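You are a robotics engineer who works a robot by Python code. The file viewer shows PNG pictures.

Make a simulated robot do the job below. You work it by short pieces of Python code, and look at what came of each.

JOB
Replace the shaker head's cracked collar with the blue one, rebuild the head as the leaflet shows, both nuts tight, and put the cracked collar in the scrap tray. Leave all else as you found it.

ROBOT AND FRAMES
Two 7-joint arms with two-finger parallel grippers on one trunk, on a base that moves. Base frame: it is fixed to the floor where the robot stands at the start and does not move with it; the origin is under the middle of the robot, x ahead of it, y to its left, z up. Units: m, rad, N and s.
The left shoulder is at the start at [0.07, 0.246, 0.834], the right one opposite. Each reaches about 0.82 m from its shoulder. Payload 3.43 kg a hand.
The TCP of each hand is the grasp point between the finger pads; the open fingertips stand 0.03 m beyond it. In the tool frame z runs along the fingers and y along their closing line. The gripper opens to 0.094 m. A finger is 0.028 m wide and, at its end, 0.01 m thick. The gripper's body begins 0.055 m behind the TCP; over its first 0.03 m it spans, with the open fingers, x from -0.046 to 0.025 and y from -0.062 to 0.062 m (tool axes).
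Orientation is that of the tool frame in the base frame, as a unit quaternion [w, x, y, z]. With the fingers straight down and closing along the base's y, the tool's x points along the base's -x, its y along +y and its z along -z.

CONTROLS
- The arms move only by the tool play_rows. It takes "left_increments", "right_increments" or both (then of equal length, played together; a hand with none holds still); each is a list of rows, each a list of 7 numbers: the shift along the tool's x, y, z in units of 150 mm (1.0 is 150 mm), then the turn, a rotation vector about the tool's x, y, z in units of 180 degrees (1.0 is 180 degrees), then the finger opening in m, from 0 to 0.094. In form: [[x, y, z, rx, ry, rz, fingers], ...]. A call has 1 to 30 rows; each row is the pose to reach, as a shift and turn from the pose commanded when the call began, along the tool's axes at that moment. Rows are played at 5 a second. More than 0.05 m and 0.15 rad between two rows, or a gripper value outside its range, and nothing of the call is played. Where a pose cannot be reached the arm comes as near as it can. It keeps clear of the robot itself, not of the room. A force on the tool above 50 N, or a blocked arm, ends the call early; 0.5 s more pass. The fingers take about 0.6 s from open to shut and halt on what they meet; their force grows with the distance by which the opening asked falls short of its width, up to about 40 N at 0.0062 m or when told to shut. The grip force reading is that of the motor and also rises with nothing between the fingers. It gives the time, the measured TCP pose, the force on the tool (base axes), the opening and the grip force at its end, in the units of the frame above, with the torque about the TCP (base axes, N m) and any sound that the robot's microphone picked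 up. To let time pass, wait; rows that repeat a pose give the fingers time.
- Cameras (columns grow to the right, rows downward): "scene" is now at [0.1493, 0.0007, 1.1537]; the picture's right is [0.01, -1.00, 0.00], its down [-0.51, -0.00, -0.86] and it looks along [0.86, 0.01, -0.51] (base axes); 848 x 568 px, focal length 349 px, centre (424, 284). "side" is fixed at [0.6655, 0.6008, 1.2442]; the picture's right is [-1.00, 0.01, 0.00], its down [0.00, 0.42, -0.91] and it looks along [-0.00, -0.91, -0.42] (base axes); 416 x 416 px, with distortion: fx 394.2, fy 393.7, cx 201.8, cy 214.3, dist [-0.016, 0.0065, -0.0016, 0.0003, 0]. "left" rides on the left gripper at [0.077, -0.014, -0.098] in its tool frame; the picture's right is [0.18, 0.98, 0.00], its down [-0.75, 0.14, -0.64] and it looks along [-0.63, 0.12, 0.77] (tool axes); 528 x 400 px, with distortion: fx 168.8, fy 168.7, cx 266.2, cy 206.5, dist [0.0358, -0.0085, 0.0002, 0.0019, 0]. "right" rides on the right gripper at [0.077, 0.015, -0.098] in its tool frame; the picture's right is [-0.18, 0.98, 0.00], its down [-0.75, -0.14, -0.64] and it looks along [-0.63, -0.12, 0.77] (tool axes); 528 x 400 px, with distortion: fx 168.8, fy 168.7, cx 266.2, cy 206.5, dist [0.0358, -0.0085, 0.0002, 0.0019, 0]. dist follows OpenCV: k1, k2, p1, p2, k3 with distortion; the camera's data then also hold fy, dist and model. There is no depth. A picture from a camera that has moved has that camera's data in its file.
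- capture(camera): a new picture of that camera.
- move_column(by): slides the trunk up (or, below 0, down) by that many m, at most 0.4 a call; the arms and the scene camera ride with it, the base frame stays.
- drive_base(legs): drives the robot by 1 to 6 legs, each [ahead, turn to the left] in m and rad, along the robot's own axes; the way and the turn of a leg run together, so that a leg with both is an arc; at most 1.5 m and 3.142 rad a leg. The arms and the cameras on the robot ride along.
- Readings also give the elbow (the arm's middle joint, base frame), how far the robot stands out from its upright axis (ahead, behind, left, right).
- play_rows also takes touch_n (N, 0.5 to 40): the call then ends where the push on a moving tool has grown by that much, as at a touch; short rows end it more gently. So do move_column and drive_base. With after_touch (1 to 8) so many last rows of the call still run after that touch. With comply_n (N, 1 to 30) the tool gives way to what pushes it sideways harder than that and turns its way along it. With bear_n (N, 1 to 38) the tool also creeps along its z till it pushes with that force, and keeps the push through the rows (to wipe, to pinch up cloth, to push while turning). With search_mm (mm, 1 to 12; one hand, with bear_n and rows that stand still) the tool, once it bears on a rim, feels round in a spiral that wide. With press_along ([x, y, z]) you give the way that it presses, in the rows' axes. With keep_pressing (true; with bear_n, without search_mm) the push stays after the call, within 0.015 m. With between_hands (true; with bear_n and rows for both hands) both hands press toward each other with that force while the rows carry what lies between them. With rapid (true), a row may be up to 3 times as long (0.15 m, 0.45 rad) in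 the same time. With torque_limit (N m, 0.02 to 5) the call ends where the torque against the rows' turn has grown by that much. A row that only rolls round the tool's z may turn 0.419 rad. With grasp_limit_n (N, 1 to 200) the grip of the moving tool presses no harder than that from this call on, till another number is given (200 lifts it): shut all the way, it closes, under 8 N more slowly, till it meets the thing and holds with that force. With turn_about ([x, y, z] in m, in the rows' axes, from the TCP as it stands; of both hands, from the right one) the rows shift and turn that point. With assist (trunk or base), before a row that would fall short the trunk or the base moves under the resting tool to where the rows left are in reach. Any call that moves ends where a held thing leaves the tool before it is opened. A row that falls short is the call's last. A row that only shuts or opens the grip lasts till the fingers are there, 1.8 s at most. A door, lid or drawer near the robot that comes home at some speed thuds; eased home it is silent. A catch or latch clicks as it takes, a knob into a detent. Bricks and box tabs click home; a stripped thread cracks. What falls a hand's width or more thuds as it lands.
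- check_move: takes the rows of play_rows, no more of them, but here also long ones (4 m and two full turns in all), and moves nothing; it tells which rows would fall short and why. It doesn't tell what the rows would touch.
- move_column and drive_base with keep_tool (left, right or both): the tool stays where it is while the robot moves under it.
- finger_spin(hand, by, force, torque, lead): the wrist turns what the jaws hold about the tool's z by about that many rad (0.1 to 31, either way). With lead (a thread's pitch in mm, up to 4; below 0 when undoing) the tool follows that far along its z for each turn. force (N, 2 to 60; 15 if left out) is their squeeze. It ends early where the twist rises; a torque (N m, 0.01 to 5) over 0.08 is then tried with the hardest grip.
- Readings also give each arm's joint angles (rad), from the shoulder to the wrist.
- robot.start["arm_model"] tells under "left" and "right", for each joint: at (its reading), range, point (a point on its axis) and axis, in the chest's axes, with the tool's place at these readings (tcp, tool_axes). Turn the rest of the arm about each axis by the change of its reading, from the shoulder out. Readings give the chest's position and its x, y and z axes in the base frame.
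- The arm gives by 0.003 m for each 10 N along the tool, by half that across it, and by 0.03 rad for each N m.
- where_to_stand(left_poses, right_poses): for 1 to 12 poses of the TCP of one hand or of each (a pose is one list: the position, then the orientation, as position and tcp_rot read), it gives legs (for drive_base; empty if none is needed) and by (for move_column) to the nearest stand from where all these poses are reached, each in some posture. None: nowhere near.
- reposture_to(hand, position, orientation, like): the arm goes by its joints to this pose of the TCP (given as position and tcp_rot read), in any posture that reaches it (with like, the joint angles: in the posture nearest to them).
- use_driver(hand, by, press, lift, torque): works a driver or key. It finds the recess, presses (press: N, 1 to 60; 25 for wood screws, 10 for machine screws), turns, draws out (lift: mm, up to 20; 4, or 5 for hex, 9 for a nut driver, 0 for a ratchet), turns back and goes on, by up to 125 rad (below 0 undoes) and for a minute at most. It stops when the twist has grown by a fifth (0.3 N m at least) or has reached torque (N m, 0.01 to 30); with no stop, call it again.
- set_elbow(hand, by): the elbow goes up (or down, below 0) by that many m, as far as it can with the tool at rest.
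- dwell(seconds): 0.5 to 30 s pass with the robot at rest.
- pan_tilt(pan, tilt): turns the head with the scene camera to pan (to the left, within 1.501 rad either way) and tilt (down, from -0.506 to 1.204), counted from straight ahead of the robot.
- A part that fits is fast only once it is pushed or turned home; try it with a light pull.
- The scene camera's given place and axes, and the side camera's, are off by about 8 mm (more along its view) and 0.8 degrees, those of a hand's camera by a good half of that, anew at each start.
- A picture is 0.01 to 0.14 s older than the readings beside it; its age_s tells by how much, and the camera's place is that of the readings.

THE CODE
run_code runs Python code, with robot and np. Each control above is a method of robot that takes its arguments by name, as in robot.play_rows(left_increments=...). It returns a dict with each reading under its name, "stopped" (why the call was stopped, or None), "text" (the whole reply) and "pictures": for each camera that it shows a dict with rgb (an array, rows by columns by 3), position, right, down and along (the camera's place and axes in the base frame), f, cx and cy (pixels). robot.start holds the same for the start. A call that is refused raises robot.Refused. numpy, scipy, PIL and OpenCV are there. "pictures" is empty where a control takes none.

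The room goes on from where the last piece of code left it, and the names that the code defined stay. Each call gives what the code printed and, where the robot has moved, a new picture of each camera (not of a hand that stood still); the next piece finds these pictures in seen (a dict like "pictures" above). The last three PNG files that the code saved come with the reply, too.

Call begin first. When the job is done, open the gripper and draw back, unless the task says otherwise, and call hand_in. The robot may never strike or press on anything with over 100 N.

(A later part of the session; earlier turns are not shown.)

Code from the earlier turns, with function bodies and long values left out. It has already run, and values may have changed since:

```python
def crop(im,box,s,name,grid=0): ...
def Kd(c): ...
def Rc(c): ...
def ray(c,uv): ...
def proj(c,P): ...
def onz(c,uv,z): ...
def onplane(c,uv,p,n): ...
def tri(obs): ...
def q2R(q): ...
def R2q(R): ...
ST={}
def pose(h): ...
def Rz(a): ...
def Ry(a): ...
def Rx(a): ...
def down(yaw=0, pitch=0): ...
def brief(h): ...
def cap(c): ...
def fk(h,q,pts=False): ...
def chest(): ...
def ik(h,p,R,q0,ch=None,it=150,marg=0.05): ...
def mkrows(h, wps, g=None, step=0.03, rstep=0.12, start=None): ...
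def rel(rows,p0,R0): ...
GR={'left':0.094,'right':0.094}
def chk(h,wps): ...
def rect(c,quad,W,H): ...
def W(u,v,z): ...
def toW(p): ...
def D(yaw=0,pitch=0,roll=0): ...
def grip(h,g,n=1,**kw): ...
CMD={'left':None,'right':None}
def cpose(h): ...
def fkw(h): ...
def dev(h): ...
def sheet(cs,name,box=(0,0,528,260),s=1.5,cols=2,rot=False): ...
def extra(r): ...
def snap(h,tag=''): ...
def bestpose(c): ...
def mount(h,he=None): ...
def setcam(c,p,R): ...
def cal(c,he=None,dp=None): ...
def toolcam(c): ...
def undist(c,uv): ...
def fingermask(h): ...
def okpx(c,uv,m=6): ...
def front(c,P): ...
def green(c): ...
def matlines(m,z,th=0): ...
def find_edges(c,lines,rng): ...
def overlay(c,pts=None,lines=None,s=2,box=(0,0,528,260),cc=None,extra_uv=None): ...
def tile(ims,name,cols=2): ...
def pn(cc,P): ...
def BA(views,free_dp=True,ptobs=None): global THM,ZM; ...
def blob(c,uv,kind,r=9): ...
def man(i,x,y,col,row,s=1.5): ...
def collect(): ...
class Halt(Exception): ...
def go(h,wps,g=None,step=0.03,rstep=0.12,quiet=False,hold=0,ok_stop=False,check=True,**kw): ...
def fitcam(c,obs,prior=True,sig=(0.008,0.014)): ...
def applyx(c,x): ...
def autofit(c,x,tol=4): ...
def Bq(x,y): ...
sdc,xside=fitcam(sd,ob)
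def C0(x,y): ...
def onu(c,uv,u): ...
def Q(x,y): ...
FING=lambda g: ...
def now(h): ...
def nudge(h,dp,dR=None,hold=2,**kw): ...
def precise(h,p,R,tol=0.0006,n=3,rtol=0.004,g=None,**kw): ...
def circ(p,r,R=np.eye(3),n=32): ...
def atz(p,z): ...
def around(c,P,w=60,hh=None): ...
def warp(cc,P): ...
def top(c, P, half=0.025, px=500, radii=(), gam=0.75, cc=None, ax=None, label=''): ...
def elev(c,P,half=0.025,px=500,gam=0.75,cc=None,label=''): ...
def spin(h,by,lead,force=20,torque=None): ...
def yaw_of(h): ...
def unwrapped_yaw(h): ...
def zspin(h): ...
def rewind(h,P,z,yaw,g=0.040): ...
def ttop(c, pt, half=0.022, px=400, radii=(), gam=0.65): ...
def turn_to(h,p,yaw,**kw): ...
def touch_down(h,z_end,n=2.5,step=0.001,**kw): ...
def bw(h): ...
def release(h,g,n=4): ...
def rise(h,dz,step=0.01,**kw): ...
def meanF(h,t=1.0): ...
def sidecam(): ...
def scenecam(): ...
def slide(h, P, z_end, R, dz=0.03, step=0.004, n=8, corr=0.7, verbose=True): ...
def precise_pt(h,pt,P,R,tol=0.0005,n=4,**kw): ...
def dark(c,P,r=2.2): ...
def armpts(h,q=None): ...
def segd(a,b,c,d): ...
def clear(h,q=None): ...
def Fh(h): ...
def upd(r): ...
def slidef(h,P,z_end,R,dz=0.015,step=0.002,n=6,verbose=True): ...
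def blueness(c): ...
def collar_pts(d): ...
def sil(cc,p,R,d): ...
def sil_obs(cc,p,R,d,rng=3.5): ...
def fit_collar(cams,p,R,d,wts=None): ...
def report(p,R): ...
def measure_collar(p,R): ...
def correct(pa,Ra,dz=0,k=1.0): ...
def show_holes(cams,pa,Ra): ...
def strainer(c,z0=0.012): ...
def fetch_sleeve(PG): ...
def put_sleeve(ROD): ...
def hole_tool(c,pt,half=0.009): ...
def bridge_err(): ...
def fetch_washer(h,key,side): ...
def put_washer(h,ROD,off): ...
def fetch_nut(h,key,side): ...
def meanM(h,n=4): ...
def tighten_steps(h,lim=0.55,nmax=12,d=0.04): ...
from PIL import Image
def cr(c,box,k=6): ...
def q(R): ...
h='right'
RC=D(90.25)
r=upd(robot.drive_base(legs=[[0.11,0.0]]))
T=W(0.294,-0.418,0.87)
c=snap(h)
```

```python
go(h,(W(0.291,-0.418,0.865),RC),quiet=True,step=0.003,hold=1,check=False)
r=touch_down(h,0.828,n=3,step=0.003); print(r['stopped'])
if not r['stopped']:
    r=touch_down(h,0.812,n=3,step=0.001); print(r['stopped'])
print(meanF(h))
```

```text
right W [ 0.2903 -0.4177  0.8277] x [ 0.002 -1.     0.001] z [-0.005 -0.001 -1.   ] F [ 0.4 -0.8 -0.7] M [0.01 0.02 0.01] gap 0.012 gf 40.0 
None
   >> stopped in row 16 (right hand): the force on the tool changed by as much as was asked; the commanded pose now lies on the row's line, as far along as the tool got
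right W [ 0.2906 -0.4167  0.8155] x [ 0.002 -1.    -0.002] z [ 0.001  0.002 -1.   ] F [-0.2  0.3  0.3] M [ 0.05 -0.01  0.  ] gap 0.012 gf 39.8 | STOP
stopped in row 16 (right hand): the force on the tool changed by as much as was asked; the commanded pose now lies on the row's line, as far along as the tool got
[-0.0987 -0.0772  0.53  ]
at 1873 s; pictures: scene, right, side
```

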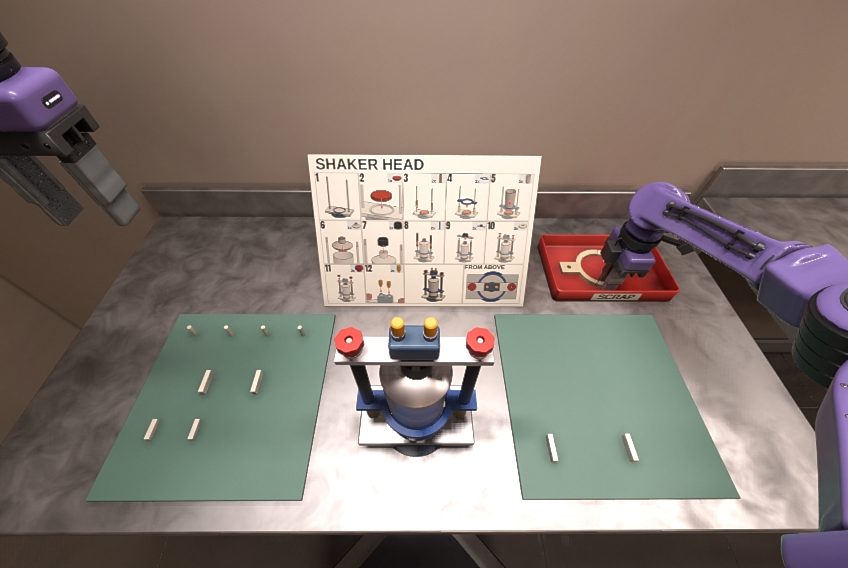

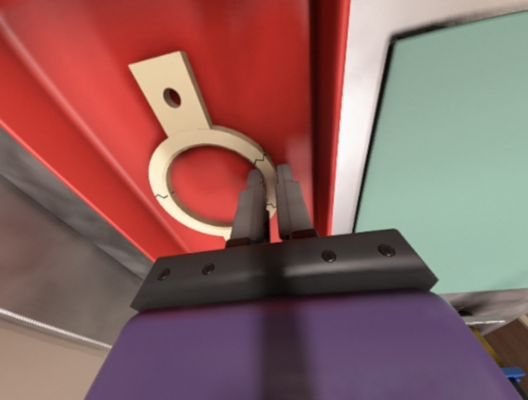

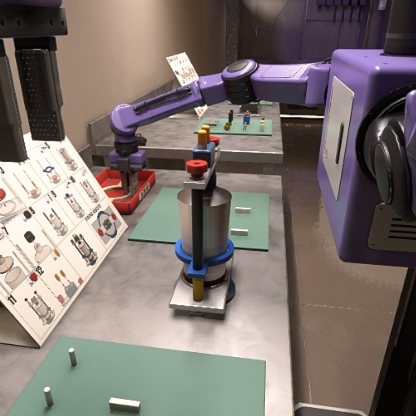

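```python
release(h,0.024)
p,R=cpose(h)
go(h,(atz(p,0.87),R),step=0.006,quiet=True,hold=1,touch_n=8); bw(h)
c=snap(h); im=top(c,W(0.334,-0.418,0.80),0.16,600,())
go(h,[(W(0.28,-0.418,0.93),RC),(W(0.18,-0.42,1.05),RC),(W(0.10,-0.42,1.12),RC)],step=0.02,quiet=True,hold=1); bw(h)
r=upd(robot.drive_base(legs=[[-0.15,0.0]])); CMD['right']=None; CMD['left']=None; print(r['stopped'],ST['robot x, y, heading'])
r=upd(robot.play_rows(left_increments=[[0,0,0,0,0,0,0.09]]*3,right_increments=[[0,0,0,0,0,0,0.09]]*3)); GR['left']=GR['right']=0.09
bw('right'); bw('left')
upd(robot.dwell(seconds=2))
sc2=snap('scene'); s2=snap('side')
tile([im],'a.png',1); cr(sc2,(300,100,680,380),3).save('b.png')
box=(160,115,250,325)
A=cr(sdc,box,4); B=cr(s2,box,4)
imm=Image.new('RGB',(A.width*2,A.height)); imm.paste(A,(0,0)); imm.paste(B,(A.width,0)); imm.save('c.png')
```

```text
right W [ 0.2909 -0.4171  0.8154] x [ 0.001 -1.    -0.004] z [ 0.002  0.004 -1.   ] F [-0.4 -0.5 -0.3] M [-0.06  0.01  0.  ] gap 0.0242 gf 0.0 
right W [ 0.2896 -0.4167  0.87  ] x [ 0.002 -1.    -0.003] z [ 0.001  0.003 -1.   ] F [-0.2 -0.1  0.3] M [0.02 0.04 0.02] gap 0.0242 gf 0.0 
right W [ 0.0999 -0.4172  1.1204] x [ 0.002 -1.     0.007] z [ 0.007 -0.007 -1.   ] F [-0.5 -0.1 -0.4] M [-0.02  0.01  0.02] gap 0.0242 gf 0.0 
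None [0.1853, 0.0515, -0.174]
right W [-0.0495 -0.4151  1.1206] x [ 0.006 -1.     0.008] z [ 0.004 -0.008 -1.   ] F [ 0.   0.6 -0.4] M [-0.    0.03  0.02] gap 0.09 gf 0.1 
left W [-0.0566  0.331   1.1778] x [-1.     0.     0.004] z [-0.004 -0.003 -1.   ] F [-0.1 -0.3  0.1] M [-0.01  0.01 -0.01] gap 0.0902 gf 0.0
at 1885 s; pictures: scene, right, left, side, a.png, b.png, c.png
```

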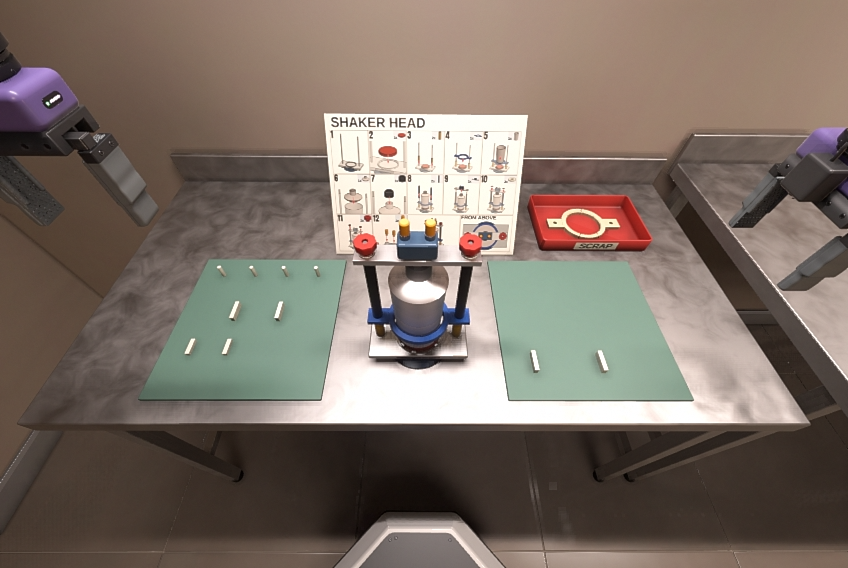

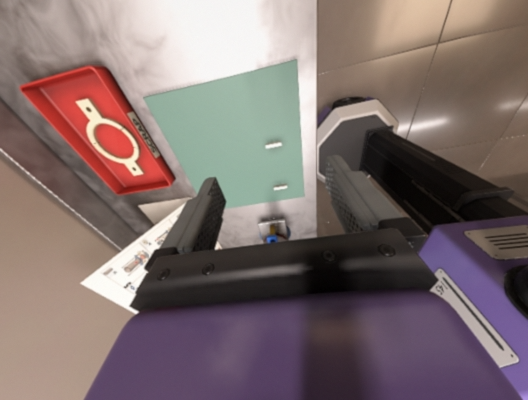

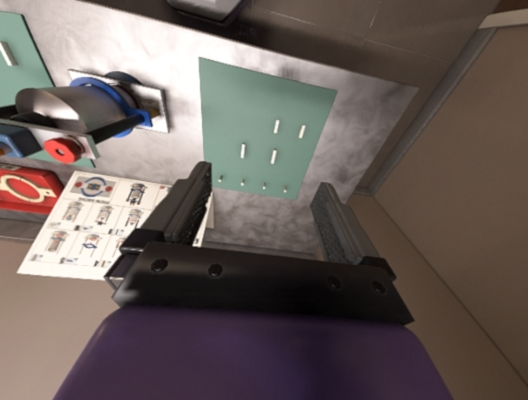

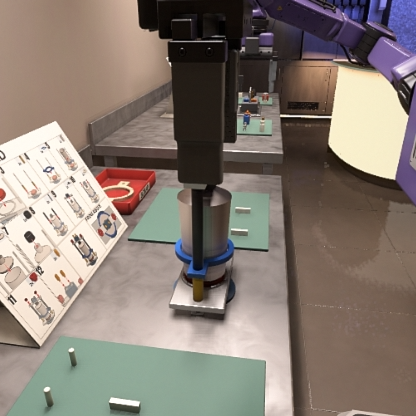

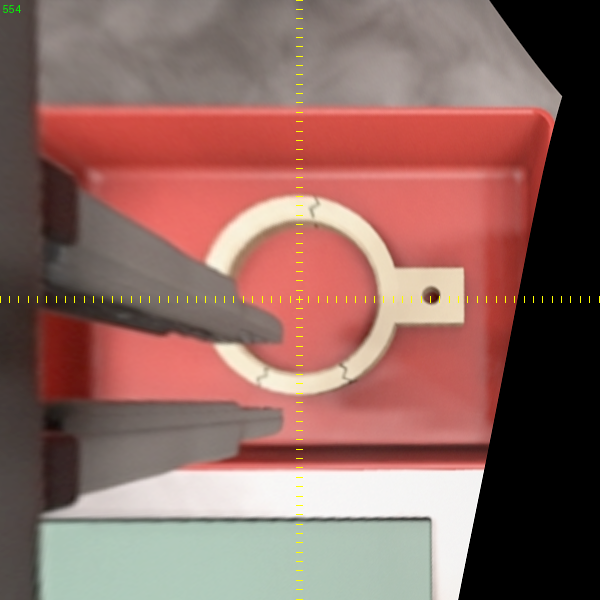

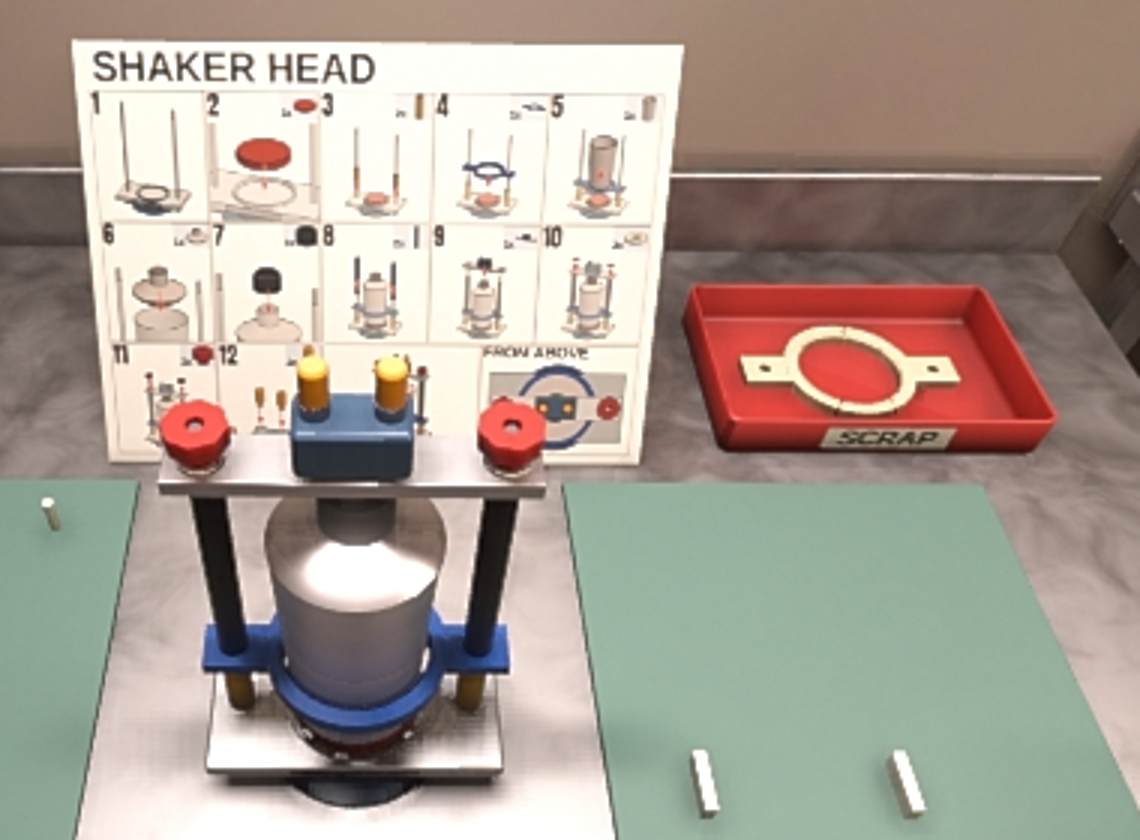

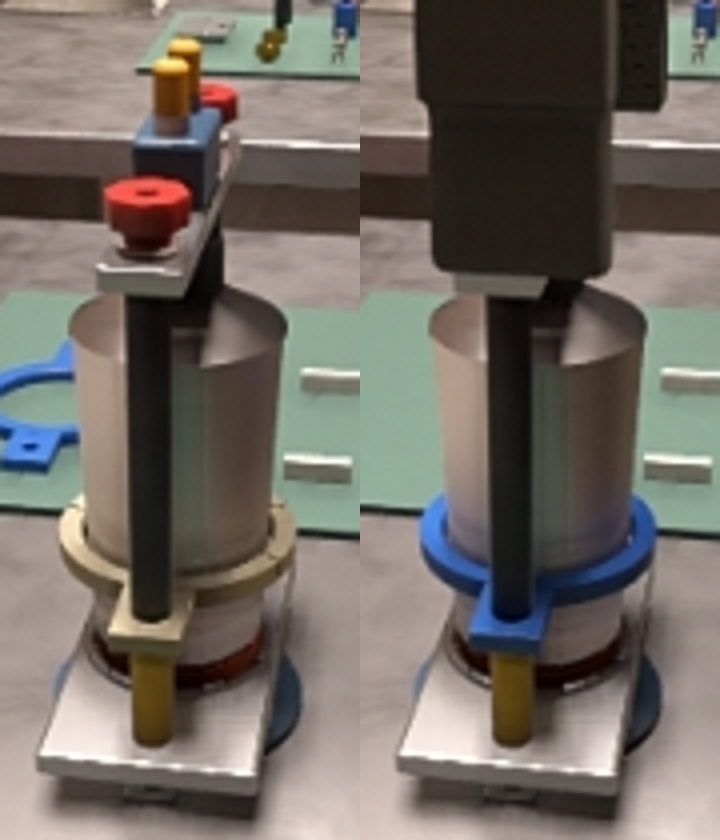

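```python
st=robot.start['pictures']
A=Image.fromarray(st['side']['rgb']); B=Image.fromarray(s2['rgb'])
im=Image.new('RGB',(832,416)); im.paste(A,(0,0)); im.paste(B,(416,0)); im.resize((1664,832),Image.BICUBIC).save('a.png')
Image.fromarray(st['scene']['rgb']).save('b.png')
```

```text
at 1885 s; pictures: a.png, b.png
```

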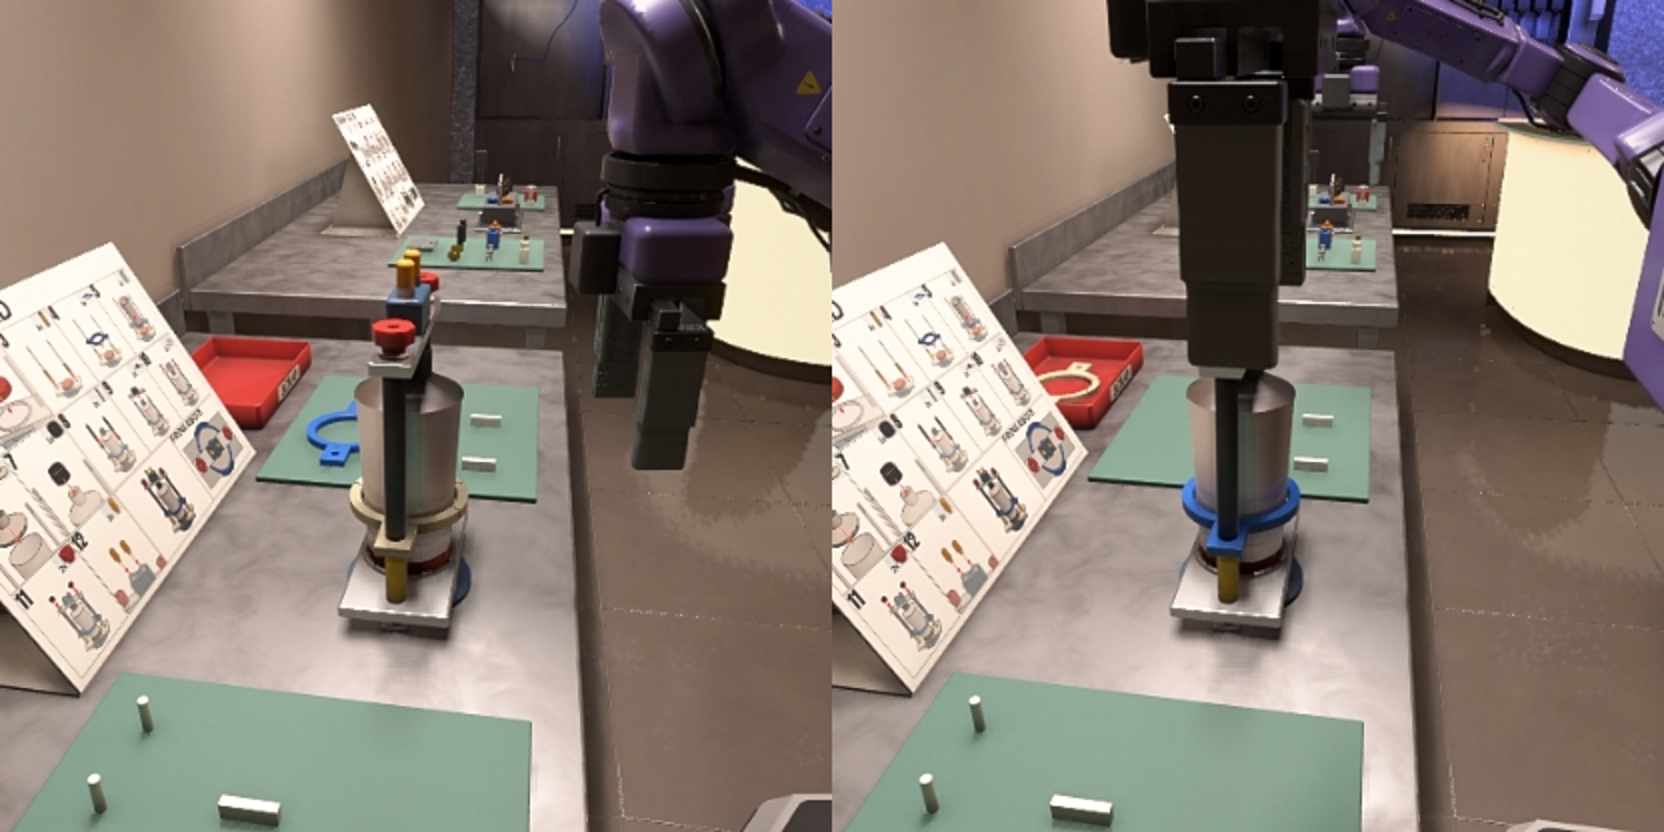

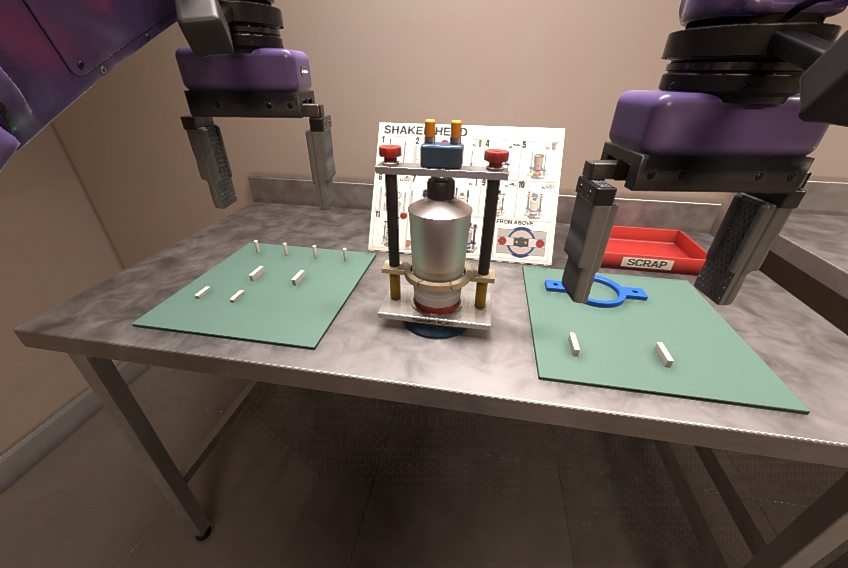

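Request:
hand_in()

```text
Handed in.
```

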